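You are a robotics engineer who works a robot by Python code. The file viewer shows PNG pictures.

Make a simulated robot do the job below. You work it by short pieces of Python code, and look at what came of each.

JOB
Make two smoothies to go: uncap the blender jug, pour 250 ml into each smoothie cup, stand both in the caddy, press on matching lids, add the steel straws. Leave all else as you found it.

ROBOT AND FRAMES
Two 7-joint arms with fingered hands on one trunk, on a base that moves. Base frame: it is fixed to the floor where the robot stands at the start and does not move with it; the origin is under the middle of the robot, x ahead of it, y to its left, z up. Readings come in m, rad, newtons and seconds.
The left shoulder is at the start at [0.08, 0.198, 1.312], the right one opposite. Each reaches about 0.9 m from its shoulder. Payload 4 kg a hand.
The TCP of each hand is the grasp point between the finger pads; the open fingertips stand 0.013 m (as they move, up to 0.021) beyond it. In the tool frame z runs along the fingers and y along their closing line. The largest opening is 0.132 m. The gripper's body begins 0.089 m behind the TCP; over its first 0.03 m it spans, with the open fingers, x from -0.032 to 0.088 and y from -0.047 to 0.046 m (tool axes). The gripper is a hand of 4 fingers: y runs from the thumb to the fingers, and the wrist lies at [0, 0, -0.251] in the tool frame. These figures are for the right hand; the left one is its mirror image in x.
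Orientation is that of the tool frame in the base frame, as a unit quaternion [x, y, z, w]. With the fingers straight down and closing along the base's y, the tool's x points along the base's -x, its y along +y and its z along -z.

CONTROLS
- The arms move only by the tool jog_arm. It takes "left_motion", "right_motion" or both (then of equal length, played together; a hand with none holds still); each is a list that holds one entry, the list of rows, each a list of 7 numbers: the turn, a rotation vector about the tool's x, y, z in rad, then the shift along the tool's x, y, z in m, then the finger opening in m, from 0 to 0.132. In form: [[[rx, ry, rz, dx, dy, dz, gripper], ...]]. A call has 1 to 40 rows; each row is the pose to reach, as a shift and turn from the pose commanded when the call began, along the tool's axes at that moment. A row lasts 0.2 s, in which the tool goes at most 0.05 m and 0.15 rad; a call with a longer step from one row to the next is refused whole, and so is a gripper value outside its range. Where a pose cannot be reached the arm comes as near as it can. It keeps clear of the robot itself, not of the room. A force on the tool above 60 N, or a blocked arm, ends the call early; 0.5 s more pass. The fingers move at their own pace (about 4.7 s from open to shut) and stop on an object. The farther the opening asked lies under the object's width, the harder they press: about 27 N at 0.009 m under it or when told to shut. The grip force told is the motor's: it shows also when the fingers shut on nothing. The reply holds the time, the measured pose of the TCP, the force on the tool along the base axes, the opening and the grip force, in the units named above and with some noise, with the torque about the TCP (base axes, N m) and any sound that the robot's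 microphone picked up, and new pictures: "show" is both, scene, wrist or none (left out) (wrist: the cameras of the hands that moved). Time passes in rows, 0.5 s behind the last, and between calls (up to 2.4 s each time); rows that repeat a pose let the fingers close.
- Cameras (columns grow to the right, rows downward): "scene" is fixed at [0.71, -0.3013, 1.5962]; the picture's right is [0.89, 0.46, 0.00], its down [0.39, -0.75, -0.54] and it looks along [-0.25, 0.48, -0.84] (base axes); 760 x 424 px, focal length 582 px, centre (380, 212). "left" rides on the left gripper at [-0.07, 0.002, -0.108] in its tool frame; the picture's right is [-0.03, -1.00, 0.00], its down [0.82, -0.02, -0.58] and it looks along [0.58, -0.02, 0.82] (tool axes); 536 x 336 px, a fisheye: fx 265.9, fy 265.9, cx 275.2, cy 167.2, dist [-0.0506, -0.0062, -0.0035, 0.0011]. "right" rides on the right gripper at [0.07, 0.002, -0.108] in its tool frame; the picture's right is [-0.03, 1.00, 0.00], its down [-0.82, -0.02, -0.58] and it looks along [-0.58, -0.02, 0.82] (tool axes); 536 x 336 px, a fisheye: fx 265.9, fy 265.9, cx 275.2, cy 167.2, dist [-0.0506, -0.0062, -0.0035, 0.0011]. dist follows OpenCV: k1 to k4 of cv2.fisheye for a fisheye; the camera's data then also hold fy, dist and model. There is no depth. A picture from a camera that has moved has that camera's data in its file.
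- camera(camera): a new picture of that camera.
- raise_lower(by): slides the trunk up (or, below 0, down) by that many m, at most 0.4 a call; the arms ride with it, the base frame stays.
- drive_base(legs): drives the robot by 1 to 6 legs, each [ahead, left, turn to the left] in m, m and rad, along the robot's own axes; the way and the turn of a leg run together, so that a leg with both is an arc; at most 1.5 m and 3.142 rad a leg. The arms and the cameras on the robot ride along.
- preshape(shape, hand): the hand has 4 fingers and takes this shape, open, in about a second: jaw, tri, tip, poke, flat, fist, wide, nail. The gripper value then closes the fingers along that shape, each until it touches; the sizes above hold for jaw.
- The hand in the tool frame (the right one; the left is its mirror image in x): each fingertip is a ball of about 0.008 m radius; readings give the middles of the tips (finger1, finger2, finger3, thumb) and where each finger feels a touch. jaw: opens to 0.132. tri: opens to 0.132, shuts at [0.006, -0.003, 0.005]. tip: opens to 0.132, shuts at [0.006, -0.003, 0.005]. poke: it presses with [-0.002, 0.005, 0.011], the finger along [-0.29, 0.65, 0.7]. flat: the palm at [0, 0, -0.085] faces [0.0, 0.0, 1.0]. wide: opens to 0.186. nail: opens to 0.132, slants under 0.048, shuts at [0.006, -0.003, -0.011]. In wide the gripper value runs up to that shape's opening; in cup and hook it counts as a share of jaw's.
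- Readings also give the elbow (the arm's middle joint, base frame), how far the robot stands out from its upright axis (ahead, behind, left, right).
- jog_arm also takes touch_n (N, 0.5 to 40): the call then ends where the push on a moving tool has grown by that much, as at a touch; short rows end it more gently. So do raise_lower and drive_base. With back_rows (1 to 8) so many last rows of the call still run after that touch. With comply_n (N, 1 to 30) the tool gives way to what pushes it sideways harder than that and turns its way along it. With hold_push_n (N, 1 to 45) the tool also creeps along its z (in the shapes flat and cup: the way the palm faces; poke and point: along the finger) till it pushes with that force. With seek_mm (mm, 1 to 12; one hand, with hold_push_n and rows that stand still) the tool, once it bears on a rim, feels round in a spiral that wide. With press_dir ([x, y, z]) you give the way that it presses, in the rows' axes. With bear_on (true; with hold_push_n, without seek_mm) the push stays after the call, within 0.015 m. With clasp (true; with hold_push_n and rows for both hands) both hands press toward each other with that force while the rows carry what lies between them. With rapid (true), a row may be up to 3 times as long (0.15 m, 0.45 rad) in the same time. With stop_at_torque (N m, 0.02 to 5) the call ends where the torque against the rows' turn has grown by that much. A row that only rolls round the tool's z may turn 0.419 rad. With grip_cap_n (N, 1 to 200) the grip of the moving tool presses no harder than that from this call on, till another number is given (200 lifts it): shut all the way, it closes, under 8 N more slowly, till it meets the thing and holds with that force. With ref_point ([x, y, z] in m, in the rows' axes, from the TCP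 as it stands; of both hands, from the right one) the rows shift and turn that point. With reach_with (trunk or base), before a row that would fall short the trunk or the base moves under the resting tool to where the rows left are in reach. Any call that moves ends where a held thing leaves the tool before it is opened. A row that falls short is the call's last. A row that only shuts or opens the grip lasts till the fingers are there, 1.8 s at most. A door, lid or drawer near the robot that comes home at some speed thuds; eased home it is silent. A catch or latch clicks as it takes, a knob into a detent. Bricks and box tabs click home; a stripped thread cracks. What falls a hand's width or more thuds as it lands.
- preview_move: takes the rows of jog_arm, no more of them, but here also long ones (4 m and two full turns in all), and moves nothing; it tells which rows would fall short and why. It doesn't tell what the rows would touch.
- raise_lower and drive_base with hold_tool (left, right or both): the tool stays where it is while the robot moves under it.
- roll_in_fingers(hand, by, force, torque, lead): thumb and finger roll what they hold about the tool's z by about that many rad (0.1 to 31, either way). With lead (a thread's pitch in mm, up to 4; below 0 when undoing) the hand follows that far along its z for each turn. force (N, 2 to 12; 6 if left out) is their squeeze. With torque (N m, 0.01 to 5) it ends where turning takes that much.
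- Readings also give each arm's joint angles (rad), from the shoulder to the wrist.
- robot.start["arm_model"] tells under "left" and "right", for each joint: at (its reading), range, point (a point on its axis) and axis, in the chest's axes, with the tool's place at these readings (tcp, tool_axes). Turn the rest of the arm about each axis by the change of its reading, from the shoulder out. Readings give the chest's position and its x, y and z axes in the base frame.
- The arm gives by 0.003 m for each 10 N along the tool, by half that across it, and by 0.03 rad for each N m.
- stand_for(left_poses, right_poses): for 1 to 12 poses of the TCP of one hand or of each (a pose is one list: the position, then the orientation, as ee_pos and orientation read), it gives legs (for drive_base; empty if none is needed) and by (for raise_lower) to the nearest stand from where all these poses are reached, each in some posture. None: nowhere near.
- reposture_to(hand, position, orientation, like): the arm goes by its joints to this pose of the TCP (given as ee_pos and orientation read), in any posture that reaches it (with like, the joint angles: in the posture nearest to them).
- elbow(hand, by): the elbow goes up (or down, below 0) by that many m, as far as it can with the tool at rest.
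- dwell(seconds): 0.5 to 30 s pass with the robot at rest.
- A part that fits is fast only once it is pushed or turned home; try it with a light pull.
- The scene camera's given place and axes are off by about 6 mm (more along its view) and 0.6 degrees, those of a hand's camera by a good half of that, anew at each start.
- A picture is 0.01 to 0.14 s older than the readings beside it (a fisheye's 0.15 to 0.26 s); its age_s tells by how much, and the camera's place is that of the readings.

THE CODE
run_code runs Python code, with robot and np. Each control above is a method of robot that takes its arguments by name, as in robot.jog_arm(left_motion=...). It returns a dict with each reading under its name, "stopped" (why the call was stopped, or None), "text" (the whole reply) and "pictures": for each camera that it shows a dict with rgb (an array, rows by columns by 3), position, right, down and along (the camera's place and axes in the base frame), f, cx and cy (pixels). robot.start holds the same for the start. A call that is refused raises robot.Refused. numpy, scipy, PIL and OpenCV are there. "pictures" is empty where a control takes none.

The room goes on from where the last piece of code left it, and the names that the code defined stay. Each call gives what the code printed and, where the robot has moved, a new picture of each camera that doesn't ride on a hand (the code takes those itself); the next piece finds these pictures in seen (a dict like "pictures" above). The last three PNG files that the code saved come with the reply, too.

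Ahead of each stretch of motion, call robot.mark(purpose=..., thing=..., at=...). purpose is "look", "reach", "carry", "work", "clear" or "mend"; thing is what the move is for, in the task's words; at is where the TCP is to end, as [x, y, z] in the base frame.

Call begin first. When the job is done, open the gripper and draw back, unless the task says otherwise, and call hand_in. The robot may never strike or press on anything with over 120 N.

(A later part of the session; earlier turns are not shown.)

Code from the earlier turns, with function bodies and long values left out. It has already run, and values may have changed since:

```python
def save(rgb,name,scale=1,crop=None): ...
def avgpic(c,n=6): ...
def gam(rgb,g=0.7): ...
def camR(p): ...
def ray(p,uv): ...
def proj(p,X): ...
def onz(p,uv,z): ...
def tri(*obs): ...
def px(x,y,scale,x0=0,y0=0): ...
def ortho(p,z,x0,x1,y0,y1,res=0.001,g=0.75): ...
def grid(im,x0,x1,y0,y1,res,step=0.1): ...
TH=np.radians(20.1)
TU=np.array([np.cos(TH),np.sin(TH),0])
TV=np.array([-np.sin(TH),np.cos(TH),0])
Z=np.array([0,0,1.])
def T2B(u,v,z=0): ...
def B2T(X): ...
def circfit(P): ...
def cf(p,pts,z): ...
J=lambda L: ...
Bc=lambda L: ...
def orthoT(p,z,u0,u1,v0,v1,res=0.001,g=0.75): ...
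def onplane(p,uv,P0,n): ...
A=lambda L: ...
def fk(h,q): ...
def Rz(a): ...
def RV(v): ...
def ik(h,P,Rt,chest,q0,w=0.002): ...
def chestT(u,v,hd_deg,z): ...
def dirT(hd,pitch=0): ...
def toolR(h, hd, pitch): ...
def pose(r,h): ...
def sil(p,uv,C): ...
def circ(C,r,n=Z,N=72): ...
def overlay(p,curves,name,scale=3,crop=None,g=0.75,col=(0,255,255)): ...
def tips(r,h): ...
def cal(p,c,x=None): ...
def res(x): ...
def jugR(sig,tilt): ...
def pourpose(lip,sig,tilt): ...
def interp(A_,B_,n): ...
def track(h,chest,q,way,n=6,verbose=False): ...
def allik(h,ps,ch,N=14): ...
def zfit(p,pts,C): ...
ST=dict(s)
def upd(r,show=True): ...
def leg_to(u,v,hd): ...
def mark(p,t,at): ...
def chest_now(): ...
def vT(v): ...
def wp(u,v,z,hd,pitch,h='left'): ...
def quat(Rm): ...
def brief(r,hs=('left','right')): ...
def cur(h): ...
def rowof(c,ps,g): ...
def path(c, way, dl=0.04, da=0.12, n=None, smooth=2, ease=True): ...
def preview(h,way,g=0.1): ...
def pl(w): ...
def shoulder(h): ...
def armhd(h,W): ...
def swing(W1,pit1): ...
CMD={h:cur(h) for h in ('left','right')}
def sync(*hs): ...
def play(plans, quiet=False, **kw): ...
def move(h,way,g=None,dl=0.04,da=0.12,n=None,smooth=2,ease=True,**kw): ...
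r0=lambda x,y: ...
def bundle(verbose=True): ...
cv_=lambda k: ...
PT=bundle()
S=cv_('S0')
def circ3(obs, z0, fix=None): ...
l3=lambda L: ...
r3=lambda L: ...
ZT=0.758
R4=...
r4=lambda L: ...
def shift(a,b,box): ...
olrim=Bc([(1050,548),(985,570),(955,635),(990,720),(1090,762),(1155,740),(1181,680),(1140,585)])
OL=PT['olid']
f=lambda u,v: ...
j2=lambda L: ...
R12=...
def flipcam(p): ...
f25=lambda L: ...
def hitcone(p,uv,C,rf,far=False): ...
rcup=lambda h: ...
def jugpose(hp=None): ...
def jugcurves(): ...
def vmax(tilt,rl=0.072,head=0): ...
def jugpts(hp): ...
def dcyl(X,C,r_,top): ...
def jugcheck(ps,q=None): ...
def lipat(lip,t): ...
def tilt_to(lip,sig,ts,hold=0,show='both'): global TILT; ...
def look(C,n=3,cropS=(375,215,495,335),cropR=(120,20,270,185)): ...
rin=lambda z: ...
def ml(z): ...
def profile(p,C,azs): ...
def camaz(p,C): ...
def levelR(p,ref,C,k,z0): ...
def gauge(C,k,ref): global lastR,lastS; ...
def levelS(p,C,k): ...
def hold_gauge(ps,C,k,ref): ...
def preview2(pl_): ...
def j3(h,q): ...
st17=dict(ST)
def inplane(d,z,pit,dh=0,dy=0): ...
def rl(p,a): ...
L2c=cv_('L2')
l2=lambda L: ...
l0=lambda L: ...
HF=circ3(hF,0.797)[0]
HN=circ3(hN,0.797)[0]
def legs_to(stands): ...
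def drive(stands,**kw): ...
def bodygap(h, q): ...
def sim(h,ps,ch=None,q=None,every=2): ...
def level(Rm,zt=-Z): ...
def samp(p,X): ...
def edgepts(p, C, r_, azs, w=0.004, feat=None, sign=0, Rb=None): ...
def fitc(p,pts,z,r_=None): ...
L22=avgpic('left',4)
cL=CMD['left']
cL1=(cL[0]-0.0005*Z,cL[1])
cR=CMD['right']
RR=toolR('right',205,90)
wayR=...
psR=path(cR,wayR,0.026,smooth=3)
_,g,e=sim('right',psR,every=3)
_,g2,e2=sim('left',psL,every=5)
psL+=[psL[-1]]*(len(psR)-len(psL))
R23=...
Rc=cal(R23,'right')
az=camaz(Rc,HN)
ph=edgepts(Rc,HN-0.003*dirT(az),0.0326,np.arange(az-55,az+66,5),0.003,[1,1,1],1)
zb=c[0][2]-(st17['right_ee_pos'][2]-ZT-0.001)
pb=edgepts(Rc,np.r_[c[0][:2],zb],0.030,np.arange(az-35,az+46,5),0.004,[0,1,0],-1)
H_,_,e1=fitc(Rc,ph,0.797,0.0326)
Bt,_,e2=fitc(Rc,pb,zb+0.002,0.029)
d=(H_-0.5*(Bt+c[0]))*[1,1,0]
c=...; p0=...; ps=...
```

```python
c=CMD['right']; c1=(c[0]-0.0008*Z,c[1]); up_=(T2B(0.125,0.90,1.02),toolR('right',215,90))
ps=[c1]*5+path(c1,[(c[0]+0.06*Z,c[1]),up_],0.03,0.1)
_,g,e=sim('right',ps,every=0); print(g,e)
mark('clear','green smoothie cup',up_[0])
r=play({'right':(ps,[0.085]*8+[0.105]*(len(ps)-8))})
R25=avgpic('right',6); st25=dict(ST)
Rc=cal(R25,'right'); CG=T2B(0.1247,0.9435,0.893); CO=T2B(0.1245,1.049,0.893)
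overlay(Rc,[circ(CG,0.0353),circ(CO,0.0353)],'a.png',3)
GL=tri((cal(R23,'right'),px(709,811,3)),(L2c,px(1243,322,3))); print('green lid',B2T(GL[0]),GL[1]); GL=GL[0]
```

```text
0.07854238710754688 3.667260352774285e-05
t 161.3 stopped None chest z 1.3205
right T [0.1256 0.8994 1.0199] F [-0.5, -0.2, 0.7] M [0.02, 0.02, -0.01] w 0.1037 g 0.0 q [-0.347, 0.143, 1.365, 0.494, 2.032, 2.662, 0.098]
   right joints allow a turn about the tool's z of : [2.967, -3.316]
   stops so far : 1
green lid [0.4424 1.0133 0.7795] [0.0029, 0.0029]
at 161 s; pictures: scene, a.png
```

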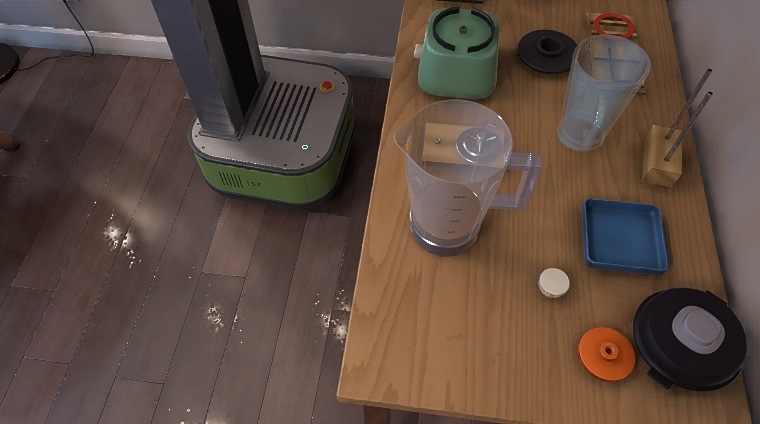

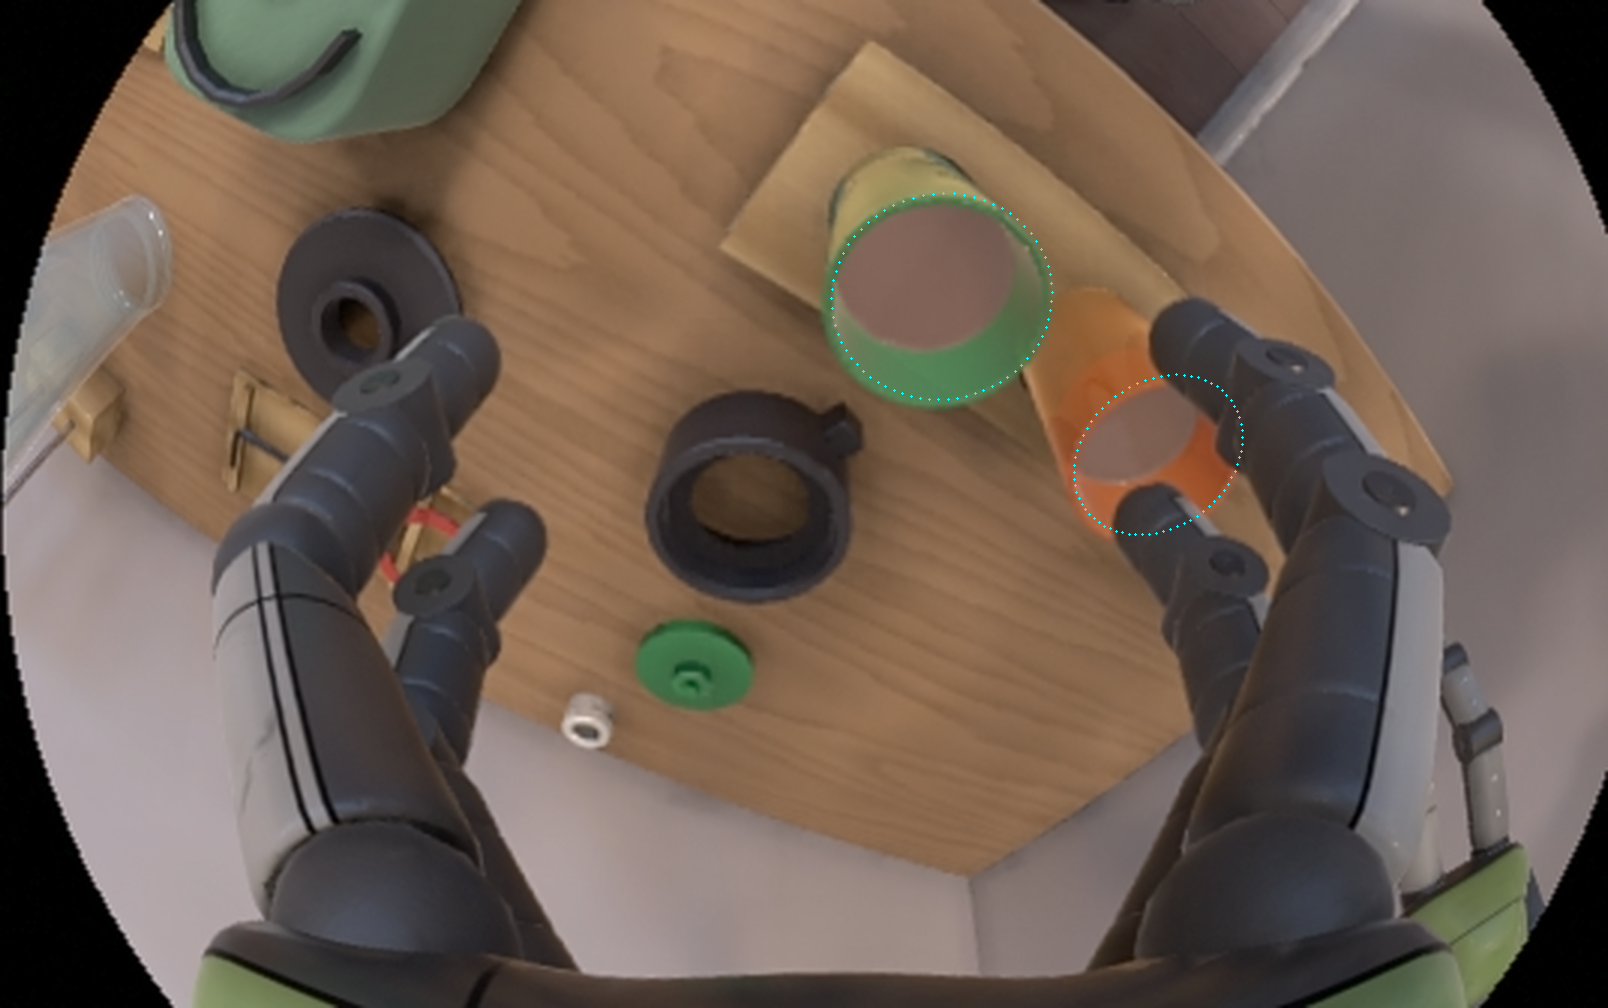

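```python
GL=tri((cal(R23,'right'),px(709,811,3)),(cal(R25,'right'),px(691,685,3)),(cal(R4,'right'),px(1279,475,2.5)))[0]; print(B2T(GL))
mark('reach','orange lid',np.r_[OL[:2],0.776])
r=drive([(-0.14,0.675,12)])
L26=avgpic('left',6); R26=avgpic('right',6); st26=dict(ST)
overlay(cal(L26,'left'),[circ(CG,0.0353),circ(CO,0.0353)],'a.png',2.5)
overlay(cal(R26,'right'),[GL[None],PT['strawL'][None],PT['strawR'][None]],'b.png',2.5)
```

```text
[0.4393 1.0078 0.782 ]
t 164.4 stopped None chest z 1.3186
left T [0.3096 1.0603 0.9606] F [-0.2, -0.4, 0.0] M [0.04, 0.0, -0.03] w 0.1041 g 0.0 q [0.185, -0.141, 1.513, 0.511, 0.913, -2.405, 1.78]
right T [0.3905 0.7597 1.0203] F [0.1, -1.1, -0.7] M [-0.01, -0.01, 0.02] w 0.1037 g 0.0 q [-0.349, 0.147, 1.363, 0.49, 2.025, 2.665, 0.105]
   stops so far : 1
stand [-0.1444  0.6739  0.    ] 12.32941120440459 shoulders [-0.1052  0.8846  1.3187] [-0.0209  0.4987  1.3184]
at 164 s; pictures: scene, a.png, b.png
```

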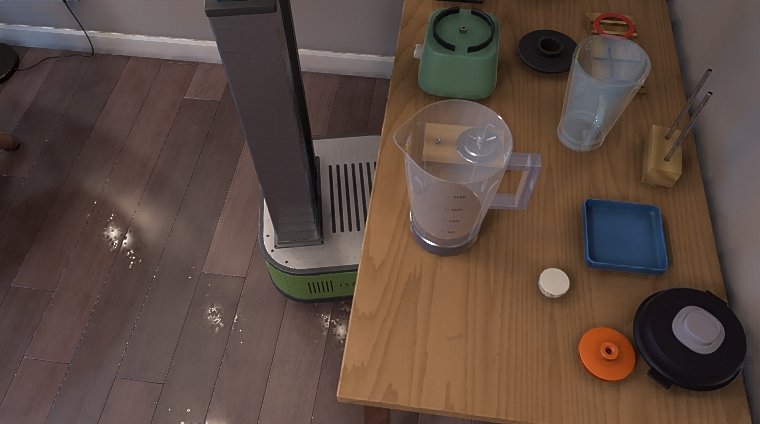

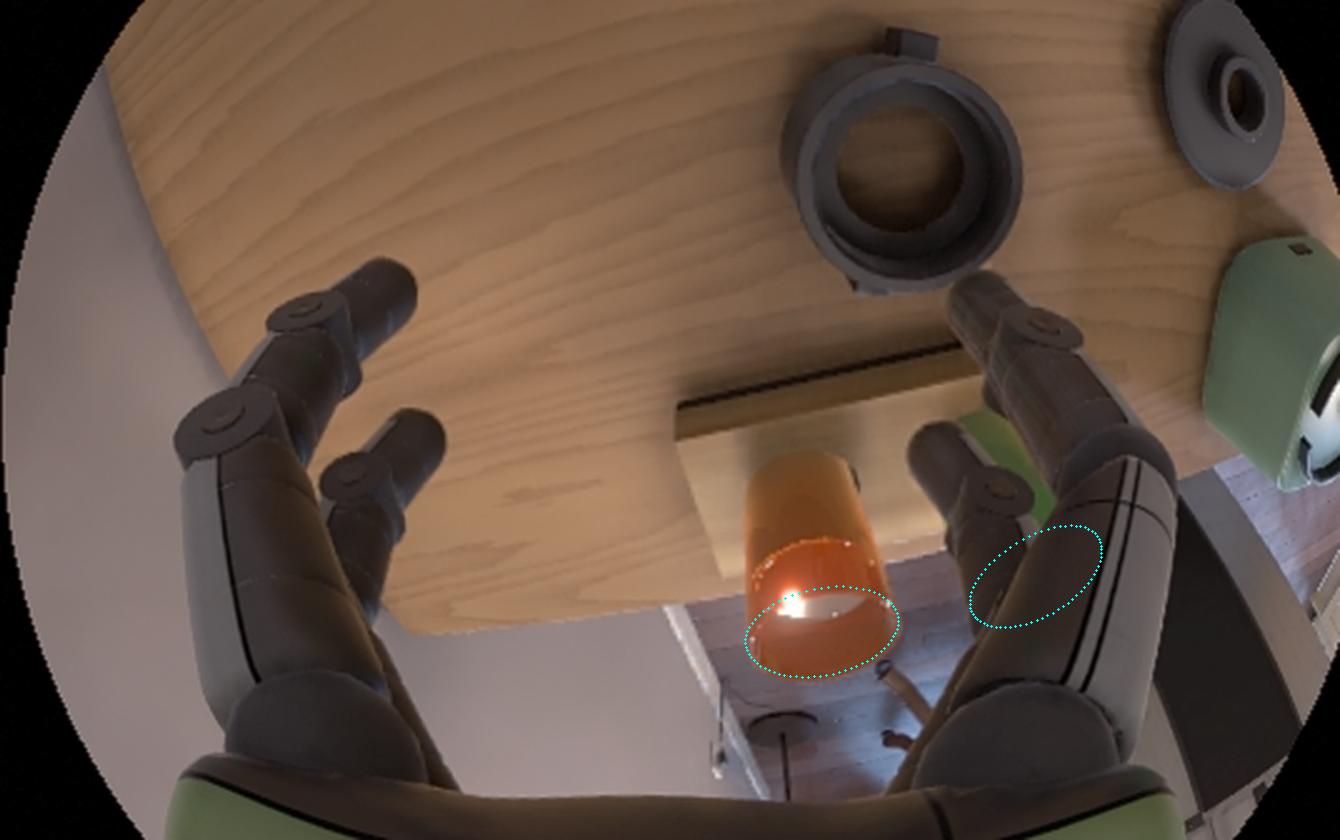

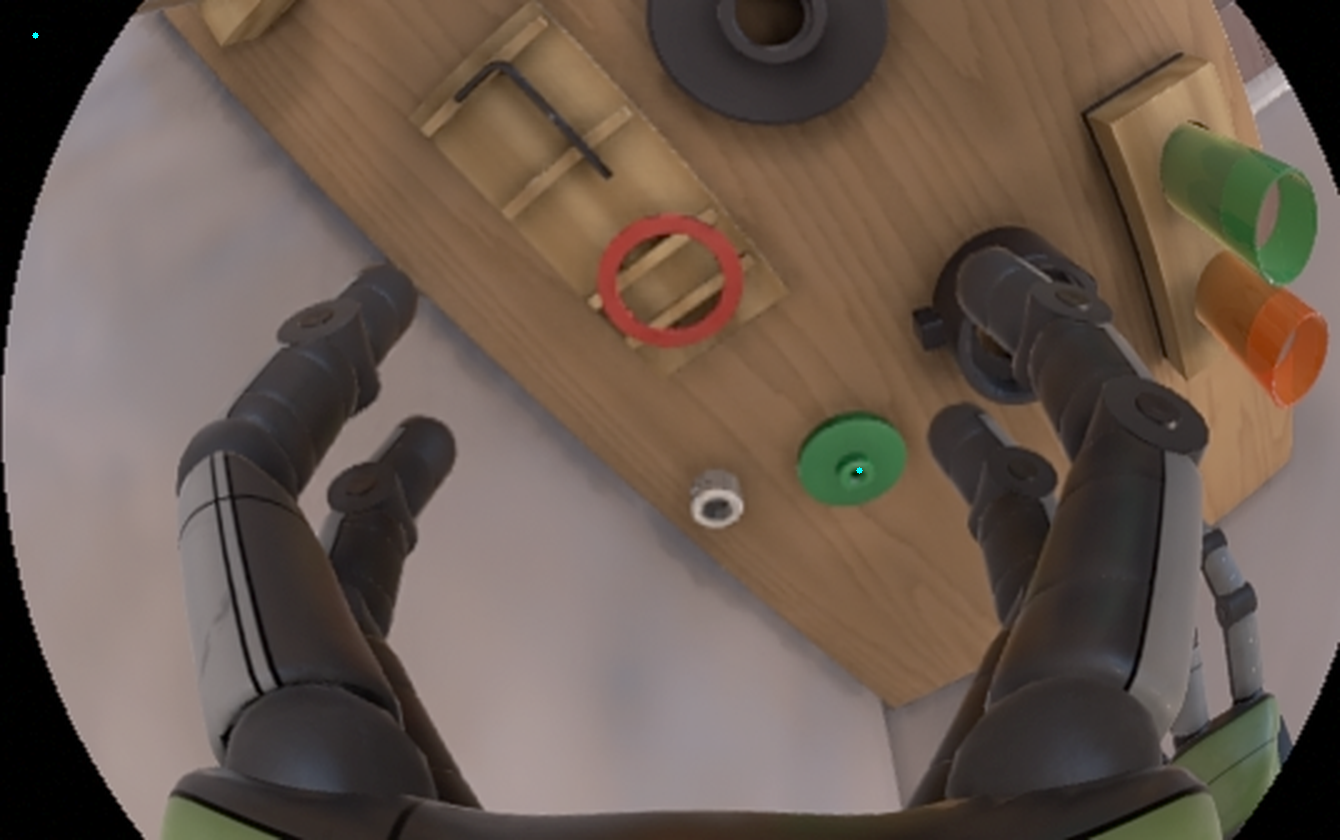

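```python
Rc=cal(R26,'right'); GL=tri((cal(R23,'right'),px(709,811,3)),(cal(R25,'right'),px(691,685,3)),(Rc,px(857,474,2.5)),(L2c,px(1243,322,3)))[0]; print(B2T(GL))
overlay(flipcam(cal(R12,'right')),[circ(np.r_[OL[:2],z],0.04,N=40) for z in (0.758,0.775)],'c.png',14,(340,100,410,155),0.8)
RLg=toolR('left',-42,90); RRo=toolR('right',196,90)
psR=path(CMD['right'],[(T2B(0.43,0.56,1.03),toolR('right',218,90)),(T2B(0.42,0.34,1.02),toolR('right',205,90)),(np.r_[OL[:2],0.87]+0.02*TV,RRo),(np.r_[OL[:2],0.825],RRo)],0.044,0.12,smooth=3)
psL=path(CMD['left'],[(np.r_[GL[:2],0.86]-0.01*TU,RLg),(np.r_[GL[:2],0.825],RLg)],n=len(psR),smooth=2)
_,g,e=sim('right',psR+[(np.r_[OL[:2],0.775],RRo)],every=3); _,g2,e2=sim('left',psL+[(np.r_[GL[:2],0.775],RLg)],every=8)
if preview2({'left':psL,'right':psR}) and min(g,g2)>0.025 and max(e,e2)<0.02:
    mark('reach','orange lid and green lid',np.r_[OL[:2],0.776])
    r=play({'left':(psL,0.096),'right':(psR,0.096)})
    R27=avgpic('right',6); L27=avgpic('left',6); st27=dict(ST)
    overlay(cal(R27,'right'),[circ(np.r_[OL[:2],0.775],0.04),OL[None]],'a.png',2.5); overlay(cal(L27,'left'),[circ(np.r_[GL[:2],0.775],0.04),GL[None]],'b.png',2.5)
```

```text
[0.4435 1.0116 0.7798]
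r [0.395 0.739 1.021] [-0.31  0.11  1.4   0.49  2.02  2.67  0.08] e 0.000 gap 0.079 elbow [0.14 0.59 1.18]
r [0.418 0.617 1.027] [-0.05 -0.03  1.57  0.47  2.    2.7  -0.05] e 0.000 gap 0.077 elbow [0.14 0.54 1.18]
r [0.427 0.494 1.027] [ 0.23 -0.07  1.63  0.45  2.02  2.67 -0.16] e 0.000 gap 0.092 elbow [0.13 0.5  1.18]
r [0.42  0.371 1.018] [ 0.5  -0.02  1.56  0.44  2.07  2.61 -0.25] e 0.000 gap 0.112 elbow [0.14 0.45 1.18]
r [0.403 0.263 0.967] [ 0.72  0.08  1.33  0.49  2.22  2.42 -0.24] e 0.000 gap 0.127 elbow [0.14 0.41 1.16]
r [0.382 0.163 0.897] [ 0.91  0.28  0.97  0.47  2.41  2.13 -0.17] e 0.000 gap 0.150 elbow [0.15 0.36 1.14]
r [0.373 0.101 0.825] [ 1.01  0.58  0.54  0.37  2.58  1.8  -0.06] e 0.000 gap 0.187 elbow [0.16 0.32 1.14]
r [0.373 0.101 0.775] [1.   0.71 0.29 0.33 2.67 1.6  0.03] e 0.000 gap 0.205 elbow [0.17 0.31 1.13]
l [0.314 1.059 0.957] [ 0.18 -0.12  1.48  0.51  0.9  -2.39  1.76] e 0.000 gap 0.082 elbow [0.04 0.94 1.15]
l [0.381 1.032 0.902] [ 0.08  0.19  1.08  0.48  0.76 -2.17  1.48] e 0.000 gap 0.125 elbow [0.09 0.94 1.14]
l [0.439 1.012 0.84 ] [ 0.01  0.55  0.6   0.38  0.59 -1.86  1.2 ] e 0.000 gap 0.175 elbow [0.14 0.94 1.14]
l [0.443 1.012 0.775] [ 0.01  0.76  0.24  0.33  0.47 -1.58  1.08] e 0.000 gap 0.203 elbow [0.16 0.95 1.14]
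every row is in reach
t 169.3 stopped None chest z 1.3183
left T [0.4432 1.013  0.8251] F [0.6, 0.1, -0.8] M [0.0, 0.01, -0.01] w 0.0917 g 0.1 q [0.017, 0.606, 0.532, 0.34, 0.559, -1.782, 1.159]
right T [0.3734 0.1033 0.8237] F [-0.3, -1.1, -0.4] M [0.04, 0.01, 0.01] w 0.0942 g 0.1 q [1.004, 0.569, 0.52, 0.426, 2.567, 1.833, -0.073]
   left joints allow a turn about the tool's z of : [4.189, -1.92]
   right joints allow a turn about the tool's z of : [3.142, -2.967]
   stops so far : 1
at 169 s; pictures: scene, c.png, a.png, b.png
```

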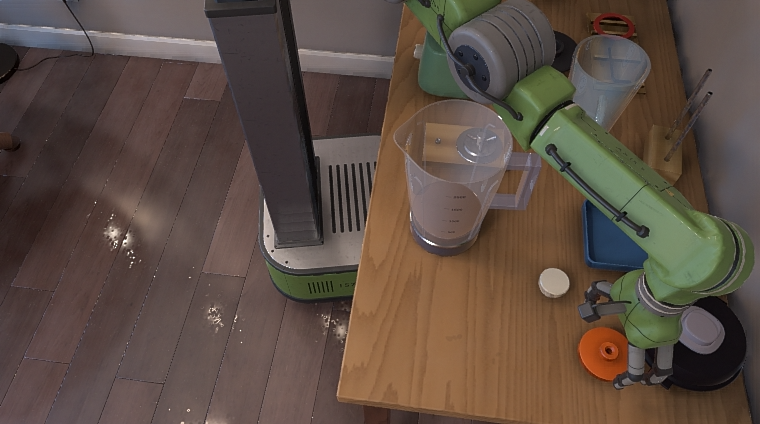

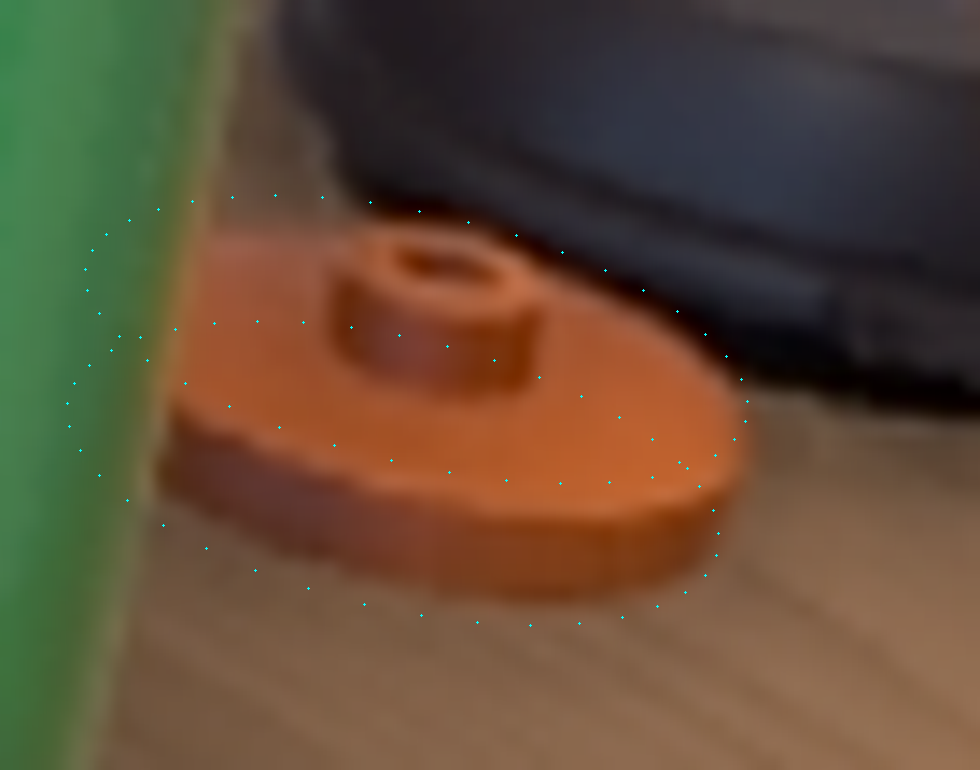

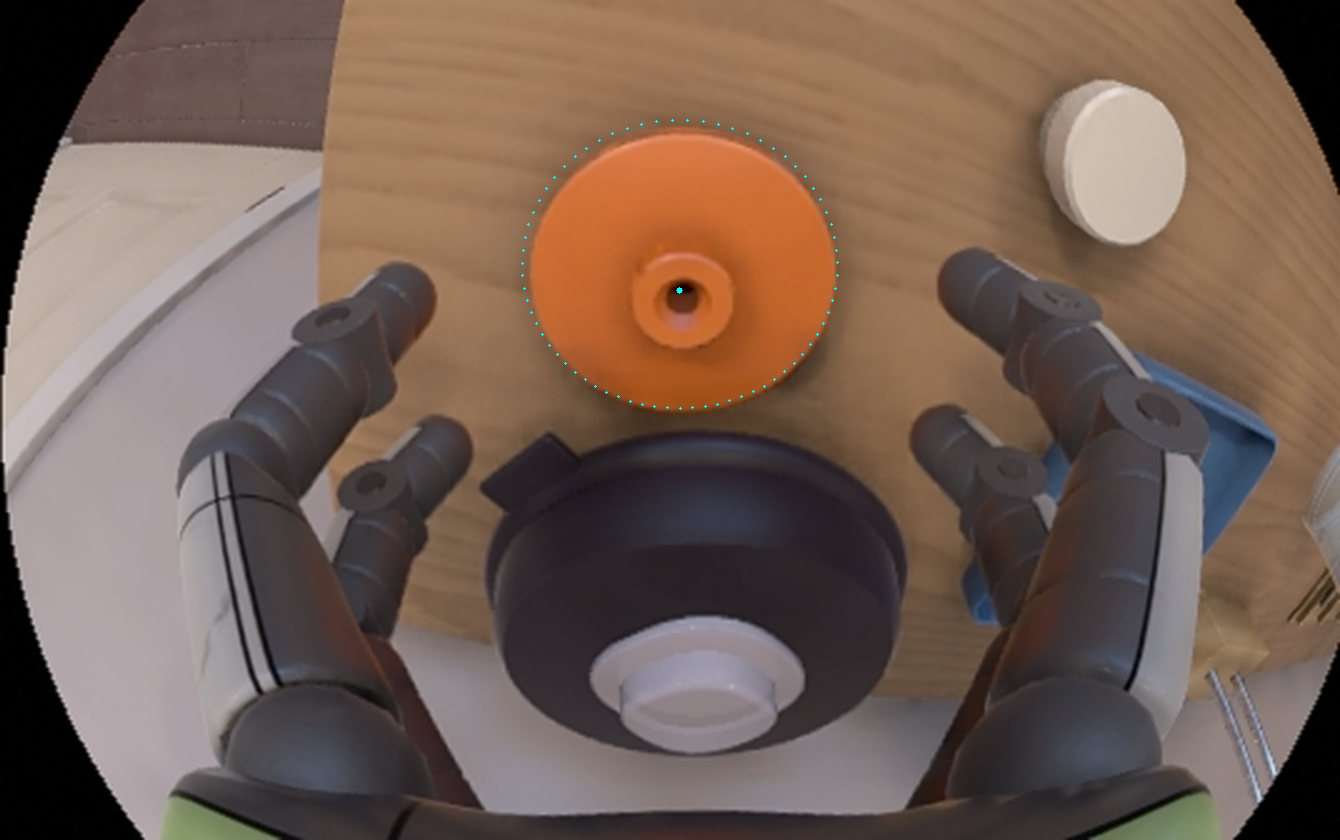

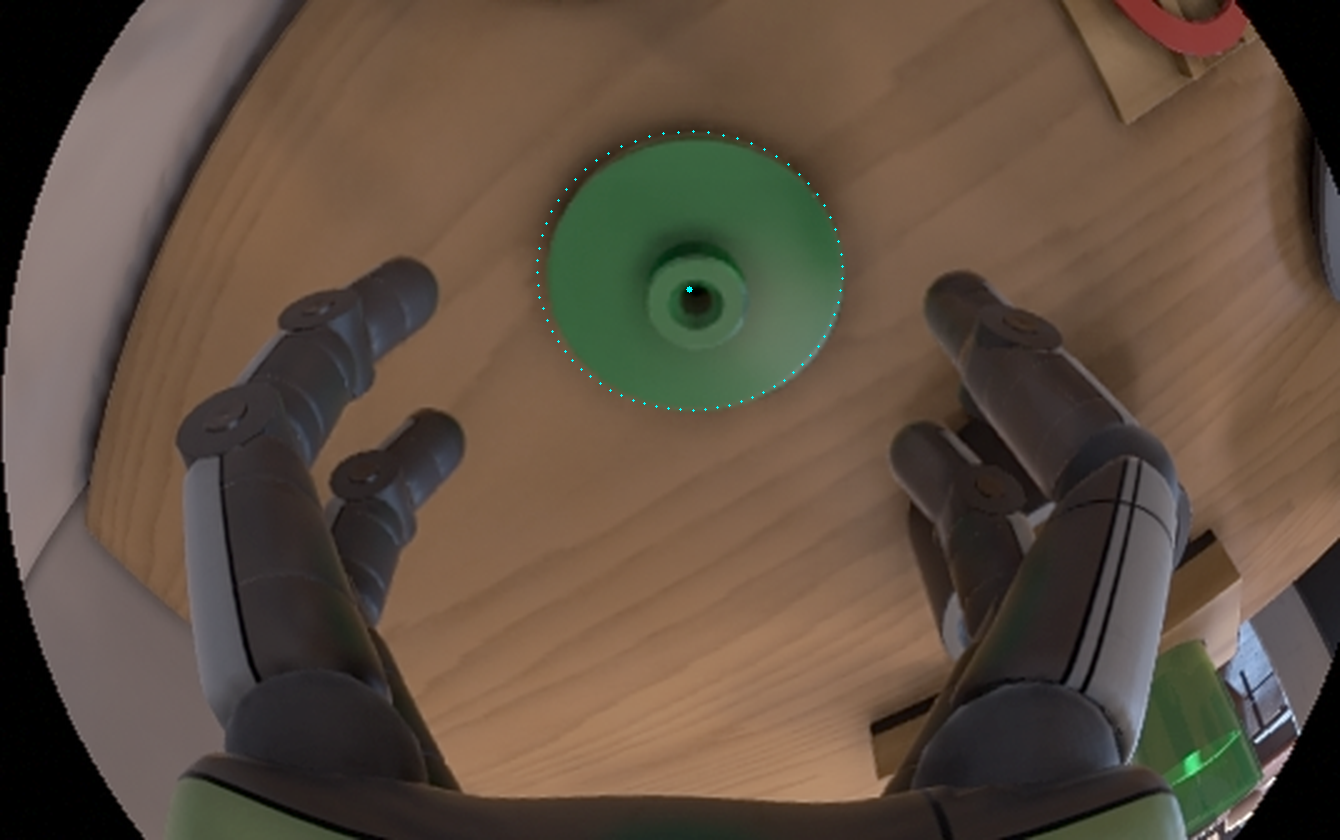

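```python
Rc=cal(R27,'right'); Lc=cal(L27,'left')
az=camaz(Rc,OL); po=edgepts(Rc,np.r_[OL[:2],0.771],0.0395,np.arange(az+70,az+291,6),0.004,[1,0,-1],-1)
az=camaz(Lc,GL); pg=edgepts(Lc,np.r_[GL[:2],0.771],0.0395,np.arange(az+60,az+301,6),0.005,[-1,1,0],-1)
for z in (0.768,0.771,0.774):
    a=fitc(Rc,po,z); b=fitc(Lc,pg,z); print(z,B2T(a[0]),a[1:],B2T(b[0]),b[1:],'scene',B2T(cf(S,olrim,z)[0]),cf(S,olrim,z)[1])
OL1=fitc(Rc,po,0.771)[0]; GL1=fitc(Lc,pg,0.771)[0]
tg={'right':OL1,'left':GL1}
for h in ('right','left'):
    tg[h]=tg[h]-0.6*(cur(h)[0]-CMD[h][0])
mark('reach','green lid',np.r_[GL1[:2],0.776])
zz=[0.819,0.808,0.797,0.788,0.784]
r=play({h:([(np.r_[tg[h][:2],z],CMD[h][1]) for z in zz],0.088) for h in tg})
for h in ('left','right'):
    r=play({h:([(np.r_[tg[h][:2],z],CMD[h][1]) for z in (0.781,0.7785,0.776,0.774,0.772,0.770)],0.088)},touch_n=2.5)
```

```text
0.768 [0.3769 0.1029 0.768 ] (np.float64(0.040604954066194514), 0.00019409188130689592) [0.4393 1.013  0.768 ] (np.float64(0.0406697383252614), 7.695657316738463e-05) scene [0.3754 0.1034 0.    ] 0.04042686846978735
0.771 [0.3756 0.1025 0.771 ] (np.float64(0.039848052518417325), 0.00019073889826606155) [0.4403 1.0122 0.771 ] (np.float64(0.039932493677398824), 7.568973290024428e-05) scene [0.3744 0.1023 0.    ] 0.040280509921225366
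0.774 [0.3744 0.1022 0.774 ] (np.float64(0.03909114672383712), 0.00018736977300878171) [0.4413 1.0114 0.774 ] (np.float64(0.039195250381288654), 7.436555043752874e-05) scene [0.3734 0.1011 0.    ] 0.040134151372683474
t 171.1 stopped None chest z 1.3183
right T [0.3742 0.1017 0.7844] F [-0.3, 0.8, -0.3] M [-0.02, -0.04, 0.0] w 0.0848 g 0.0 q [1.004, 0.684, 0.321, 0.384, 2.642, 1.667, 0.002]
left T [0.4407 1.0129 0.7836] F [0.4, -0.8, 0.3] M [0.01, 0.0, -0.04] w 0.0856 g 0.1 q [0.017, 0.674, 0.374, 0.323, 0.494, -1.637, 1.094]
   left joints allow a turn about the tool's z of : [4.014, -1.92]
   right joints allow a turn about the tool's z of : [2.967, -2.967]
   stops so far : 1
t 172.9 stopped stopped in row 6 (left hand): the force on the tool changed by as much as was asked; the commanded pose now lies on the row's line, as far along as the tool got chest z 1.3183
left T [0.4407 1.0113 0.7744] F [-0.3, -0.6, 0.5] M [0.02, -0.02, -0.01] w 0.0857 g 0.1 q [0.016, 0.723, 0.3, 0.307, 0.473, -1.585, 1.075]
   left joints allow a turn about the tool's z of : [4.014, -1.92]
   stops so far : 1
   stopped in row 6 (left hand) : the force on the tool changed by as much as was asked; the commanded pose now lies on the row's line, as far along as the tool got
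t 174.6 stopped stopped in row 6 (right hand): the force on the tool changed by as much as was asked; the commanded pose now lies on the row's line, as far along as the tool got chest z 1.3183
right T [0.3747 0.102  0.7743] F [-0.1, -0.6, -0.8] M [-0.02, 0.02, 0.02] w 0.0875 g 0.1 q [1.004, 0.714, 0.271, 0.374, 2.66, 1.625, 0.017]
   right joints allow a turn about the tool's z of : [2.967, -2.967]
   stops so far : 1
   stopped in row 6 (right hand) : the force on the tool changed by as much as was asked; the commanded pose now lies on the row's line, as far along as the tool got
at 175 s; pictures: scene
```

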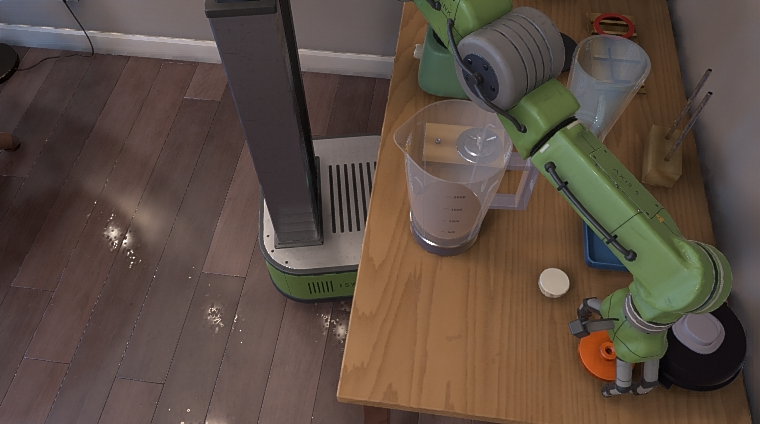

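```python
r=play({h:([(CMD[h][0]+0.0003*Z,CMD[h][1])]*4,0.045) for h in tg},grip_cap_n=200)
print(r['left_fingertips'],r['right_fingertips'])
R28=avgpic('right',6); L28=avgpic('left',6); st28=dict(ST)
save(gam(R28['rgb']),'a.png',4,(140,60,410,260)); save(gam(L28['rgb']),'b.png',4,(140,60,410,260))
```

```text
t 176.3 stopped None chest z 1.3184
right T [0.3746 0.1021 0.7746] F [-0.5, 0.1, 0.8] M [0.01, -0.02, 0.01] w 0.0642 g 26.9 q [1.004, 0.716, 0.269, 0.374, 2.66, 1.625, 0.017]
left T [0.4414 1.0124 0.7761] F [0.6, 0.6, 1.6] M [-0.06, 0.04, -0.02] w 0.0629 g 27.2 q [0.016, 0.728, 0.297, 0.304, 0.475, -1.587, 1.075]
   left_mean force : [0.48, 0.95, 2.35]
   left_touch : [[-0.0155, 0.0344, 0.0067], [0.0153, 0.0342, 0.0061], [0.0162, -0.0367, 0.0071], [-0.0166, -0.036, 0.0063]]
   right_mean force : [0.02, 0.28, 0.51]
   right_touch : [[0.0172, 0.0339, 0.0051], [-0.0166, 0.033, 0.0053], [-0.0168, -0.037, 0.0059], [0.0176, -0.0363, 0.0048]]
   left joints allow a turn about the tool's z of : [4.014, -1.92]
   right joints allow a turn about the tool's z of : [2.967, -2.967]
   stops so far : 1
[[-0.0177, 0.0383, 0.0048], [0.0181, 0.0389, 0.005], [0.0173, -0.0402, 0.0054], [-0.0192, -0.0396, 0.0047]] [[0.0179, 0.0374, 0.0044], [-0.018, 0.0377, 0.0054], [-0.018, -0.0422, 0.005], [0.0184, -0.0427, 0.0052]]
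at 176 s; pictures: scene, a.png, b.png
```

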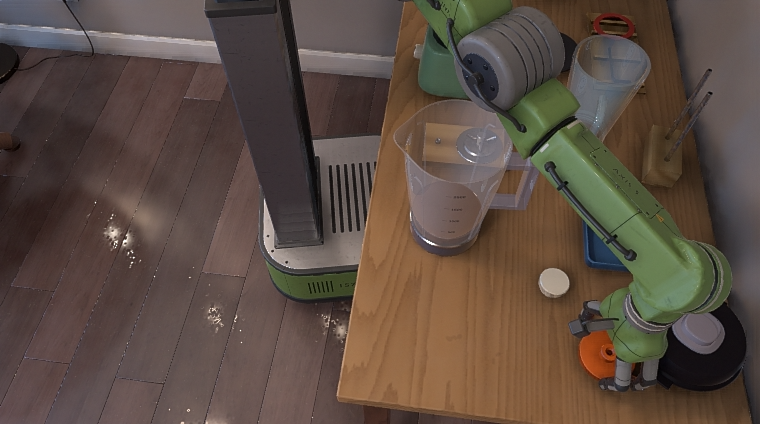

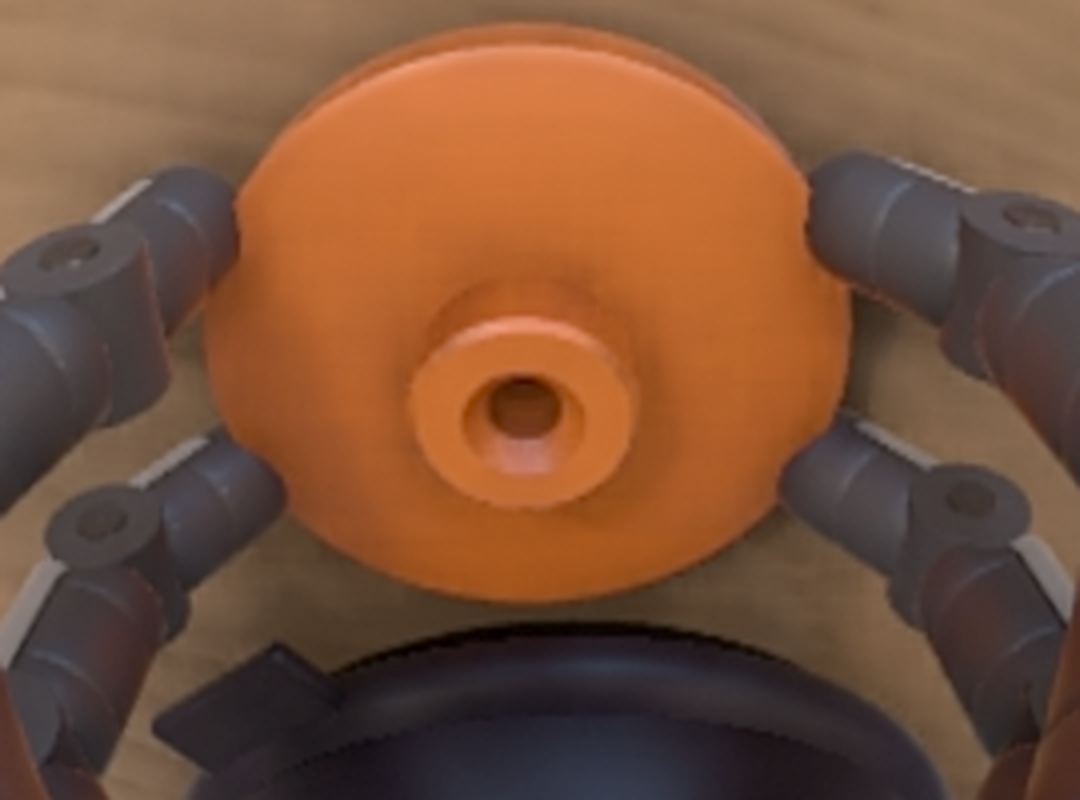

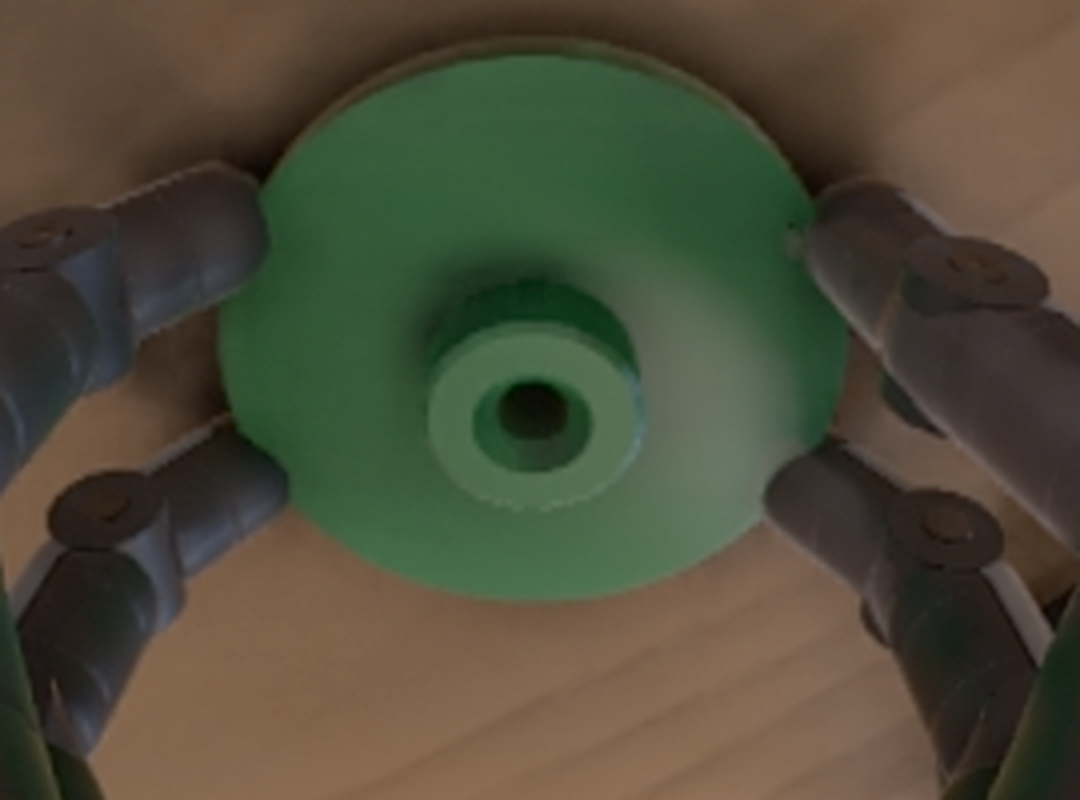

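```python
RLID={h:cur(h)[1] for h in tg}
mark('carry','green lid',np.r_[CG[:2],0.9])
r=brief(robot.raise_lower(by=0.10)); sync()
RLc=Rz(np.radians(-18))@RLID['left']; RRc=Rz(np.radians(30))@RLID['right']
CG=T2B(0.1255,0.9433,0.893)
psR=path(CMD['right'],[(T2B(0.385,0.15,0.95),RLID['right']),(T2B(0.43,0.34,1.03),Rz(0.2)@RLID['right']),(T2B(0.44,0.56,1.035),Rz(0.4)@RLID['right']),(T2B(0.42,0.70,1.02),RRc)],0.044,0.12,smooth=3)
psL=path(CMD['left'],[(T2B(0.33,0.99,0.965),Rz(-0.1)@RLID['left']),(np.r_[CG[:2],0.985],RLc)],n=len(psR),smooth=3)
_,g,e=sim('right',psR,every=5); _,g2,e2=sim('left',psL+[(np.r_[CG[:2],0.9],RLc)],every=4)
if preview2({'left':psL,'right':psR}) and min(g,g2)>0.02 and max(e,e2)<0.02:
    r=play({'left':(psL,None),'right':(psR,None)})
    L29=avgpic('left',8); st29=dict(ST)
    overlay(cal(L29,'left'),[circ(CG,0.0353),circ(CO,0.0353)],'a.png',4,(110,0,440,260))
```

```text
t 178.1 stopped None chest z 1.4164
left T [0.4416 1.0123 0.8743] F [0.9, -0.7, -0.6] M [0.0, -0.01, -0.02] w 0.0629 g 26.9 q [0.016, 0.719, 0.318, 0.29, 0.471, -1.581, 1.073]
right T [0.3757 0.1007 0.8746] F [0.4, 0.0, -0.3] M [-0.01, -0.01, 0.04] w 0.0642 g 26.6 q [1.004, 0.716, 0.284, 0.351, 2.663, 1.616, 0.021]
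   left_touch : [[-0.0156, 0.0339, 0.0059], [0.0164, 0.0348, 0.0061], [0.0168, -0.0356, 0.0065], [-0.0166, -0.0366, 0.0061]]
   right_touch : [[0.0173, 0.0333, 0.0052], [-0.0179, 0.0332, 0.0053], [-0.0164, -0.0367, 0.006], [0.0174, -0.0378, 0.0051]]
   stops so far : 1
r [0.378 0.112 0.892] [ 0.98  0.59  0.44  0.41  2.61  1.73 -0.  ] e 0.000 gap 0.190 elbow [0.16 0.32 1.22]
r [0.415 0.275 1.003] [ 0.68  0.08  1.1   0.63  2.32  2.28 -0.13] e 0.000 gap 0.129 elbow [0.14 0.41 1.22]
r [0.436 0.477 1.033] [ 0.26 -0.08  1.27  0.7   2.2   2.44 -0.01] e 0.000 gap 0.094 elbow [0.14 0.49 1.22]
r [0.422 0.684 1.022] [-0.19  0.07  1.1   0.71  2.23  2.4   0.28] e 0.000 gap 0.077 elbow [0.15 0.57 1.22]
r [0.42 0.7  1.02] [-0.22  0.09  1.08  0.7   2.24  2.39  0.3 ] e 0.000 gap 0.077 elbow [0.15 0.57 1.22]
l [0.433 1.011 0.881] [ 0.02  0.62  0.43  0.32  0.5  -1.65  1.09] e 0.000 gap 0.186 elbow [0.15 0.94 1.23]
l [0.364 0.997 0.936] [ 0.03  0.07  1.01  0.57  0.68 -2.02  1.2 ] e 0.000 gap 0.101 elbow [0.07 0.92 1.2 ]
l [0.286 0.98  0.968] [ 0.03 -0.37  1.34  0.8   0.79 -2.22  1.23] e 0.000 gap 0.031 elbow [-0.01  0.91  1.19]
l [0.199 0.96  0.978] [ 0.04 -0.81  1.48  1.14  0.84 -2.28  1.18] e 0.000 gap -0.005 elbow [-0.09  0.88  1.19]
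l [0.125 0.943 0.985] [ 0.05 -1.15  1.47  1.48  0.83 -2.28  1.09] e 0.000 gap -0.006 elbow [-0.17  0.86  1.2 ]
l [0.125 0.943 0.9  ] [ 0.05 -1.    1.23  1.39  0.67 -2.    0.92] e 0.000 gap -0.006 elbow [-0.17  0.86  1.17]
every row is in reach
at 178 s; pictures: scene
```

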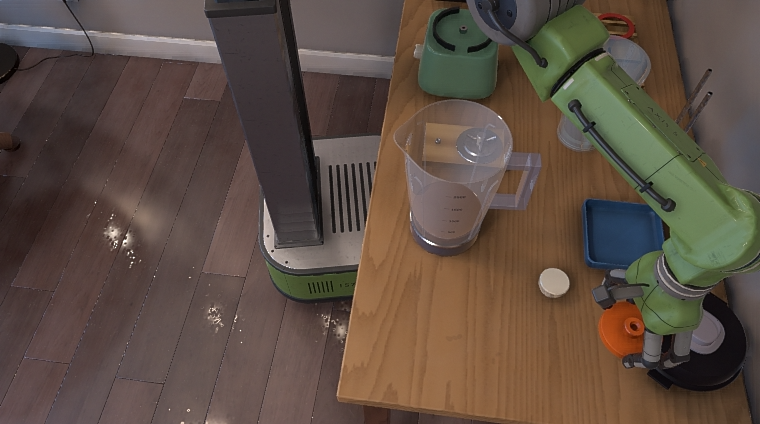

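```python
def rigid(stand):
    x,y,h=ST['robot x, y, heading']; Rr=Rz(TH+np.radians(stand[2])-h); return Rr,T2B(*stand[:2])-Rr@np.array([x,y,0])
STN=(-0.165,0.70,32); Rr,tr_=rigid(STN); pre=lambda p:(Rr.T@(p[0]-tr_),Rr.T@p[1])
eL=pre((np.r_[CG[:2],0.985],RLc)); eR=pre((T2B(0.45,0.70,1.03),Rz(np.radians(42))@RLID['right'])); print(B2T(eL[0]),B2T(eR[0]))
psR=path(CMD['right'],[(T2B(0.385,0.15,0.95),RLID['right']),(T2B(0.425,0.33,1.03),Rz(0.2)@RLID['right']),eR],0.04,0.12,smooth=3)
psL=path(CMD['left'],[(T2B(0.37,0.94,0.96),interp(CMD['left'],eL,3)[0][1]),eL],n=len(psR),smooth=3)
_,g,e=sim('right',psR,every=5); _,g2,e2=sim('left',psL+[(eL[0]-0.09*Z,eL[1])],every=4)
if preview2({'left':psL,'right':psR}) and min(g,g2)>0.02 and max(e,e2)<0.02:
    r=play({'left':(psL,None),'right':(psR,None)})
    if not r['stopped']:
        r=drive([STN])
        L29=avgpic('left',8); st29=dict(ST)
        overlay(cal(L29,'left'),[circ(CG,0.0353),circ(CO,0.0353)],'a.png',4,(110,0,440,260))
```

```text
[0.211  0.8052 0.985 ] [0.4347 0.4669 1.03  ]
r [0.378 0.111 0.891] [ 0.98  0.59  0.43  0.41  2.61  1.73 -0.  ] e 0.000 gap 0.191 elbow [0.16 0.32 1.22]
r [0.41  0.263 1.   ] [ 0.71  0.09  1.09  0.62  2.33  2.26 -0.14] e 0.000 gap 0.130 elbow [0.14 0.41 1.22]
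r [0.434 0.451 1.03 ] [ 0.31 -0.08  1.28  0.69  2.22  2.42 -0.1 ] e 0.000 gap 0.095 elbow [0.13 0.48 1.22]
r [0.435 0.467 1.03 ] [ 0.28 -0.08  1.28  0.69  2.21  2.42 -0.09] e 0.000 gap 0.094 elbow [0.13 0.49 1.22]
l [0.433 1.004 0.884] [ 0.01  0.6   0.46  0.33  0.51 -1.67  1.09] e 0.000 gap 0.182 elbow [0.15 0.94 1.23]
l [0.361 0.933 0.954] [-0.1  -0.02  1.11  0.61  0.72 -2.1   1.2 ] e 0.000 gap 0.072 elbow [0.06 0.9  1.2 ]
l [0.268 0.854 0.976] [-0.29 -0.52  1.42  0.9   0.82 -2.26  1.23] e 0.000 gap 0.043 elbow [-0.04  0.88  1.19]
l [0.211 0.805 0.895] [-0.45 -0.67  1.26  1.04  0.67 -2.    1.08] e 0.000 gap 0.062 elbow [-0.09  0.88  1.17]
every row is in reach
t 181.0 stopped None chest z 1.4191
left T [0.2119 0.8022 0.9843] F [-0.5, 0.2, -0.2] M [0.03, 0.0, -0.02] w 0.0629 g 26.9 q [-0.461, -0.74, 1.454, 1.122, 0.864, -2.33, 1.292]
right T [0.4324 0.4681 1.0306] F [-0.2, -0.4, -0.4] M [0.03, 0.02, 0.0] w 0.0641 g 27.3 q [0.281, -0.075, 1.236, 0.745, 2.189, 2.457, -0.112]
   left_touch : [[-0.0152, 0.0337, 0.0055], [0.016, 0.035, 0.0064], [0.016, -0.0354, 0.0064], [-0.0169, -0.0359, 0.0059]]
   right_touch : [[0.0172, 0.0333, 0.0054], [-0.0166, 0.0327, 0.0052], [-0.0166, -0.0378, 0.0048], [0.0176, -0.0365, 0.0049]]
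   left joints allow a turn about the tool's z of : [4.712, -1.745]
   right joints allow a turn about the tool's z of : [3.316, -3.142]
   stops so far : 1
t 183.1 stopped None chest z 1.4182
left T [0.1267 0.9409 0.9845] F [0.0, 0.0, 0.2] M [0.02, 0.01, 0.01] w 0.0629 g 26.7 q [-0.461, -0.738, 1.454, 1.122, 0.866, -2.332, 1.292]
right T [0.4484 0.6989 1.0309] F [0.8, -0.8, -0.2] M [0.01, 0.01, 0.0] w 0.0641 g 27.1 q [0.284, -0.075, 1.234, 0.749, 2.194, 2.457, -0.112]
   left_touch : [[-0.0164, 0.0339, 0.0056], [0.0162, 0.0347, 0.0062], [0.0153, -0.0361, 0.0055], [-0.0171, -0.0355, 0.0056]]
   right_touch : [[0.0165, 0.0336, 0.0042], [-0.0165, 0.0338, 0.0049], [-0.0169, -0.0378, 0.0063], [0.018, -0.0372, 0.0057]]
   stops so far : 1
stand [-0.1615  0.7005  0.    ] 31.638088900313335 shoulders [-0.1983  0.9098  1.4185] [0.0101 0.5742 1.4182]
at 183 s; pictures: scene, a.png
```

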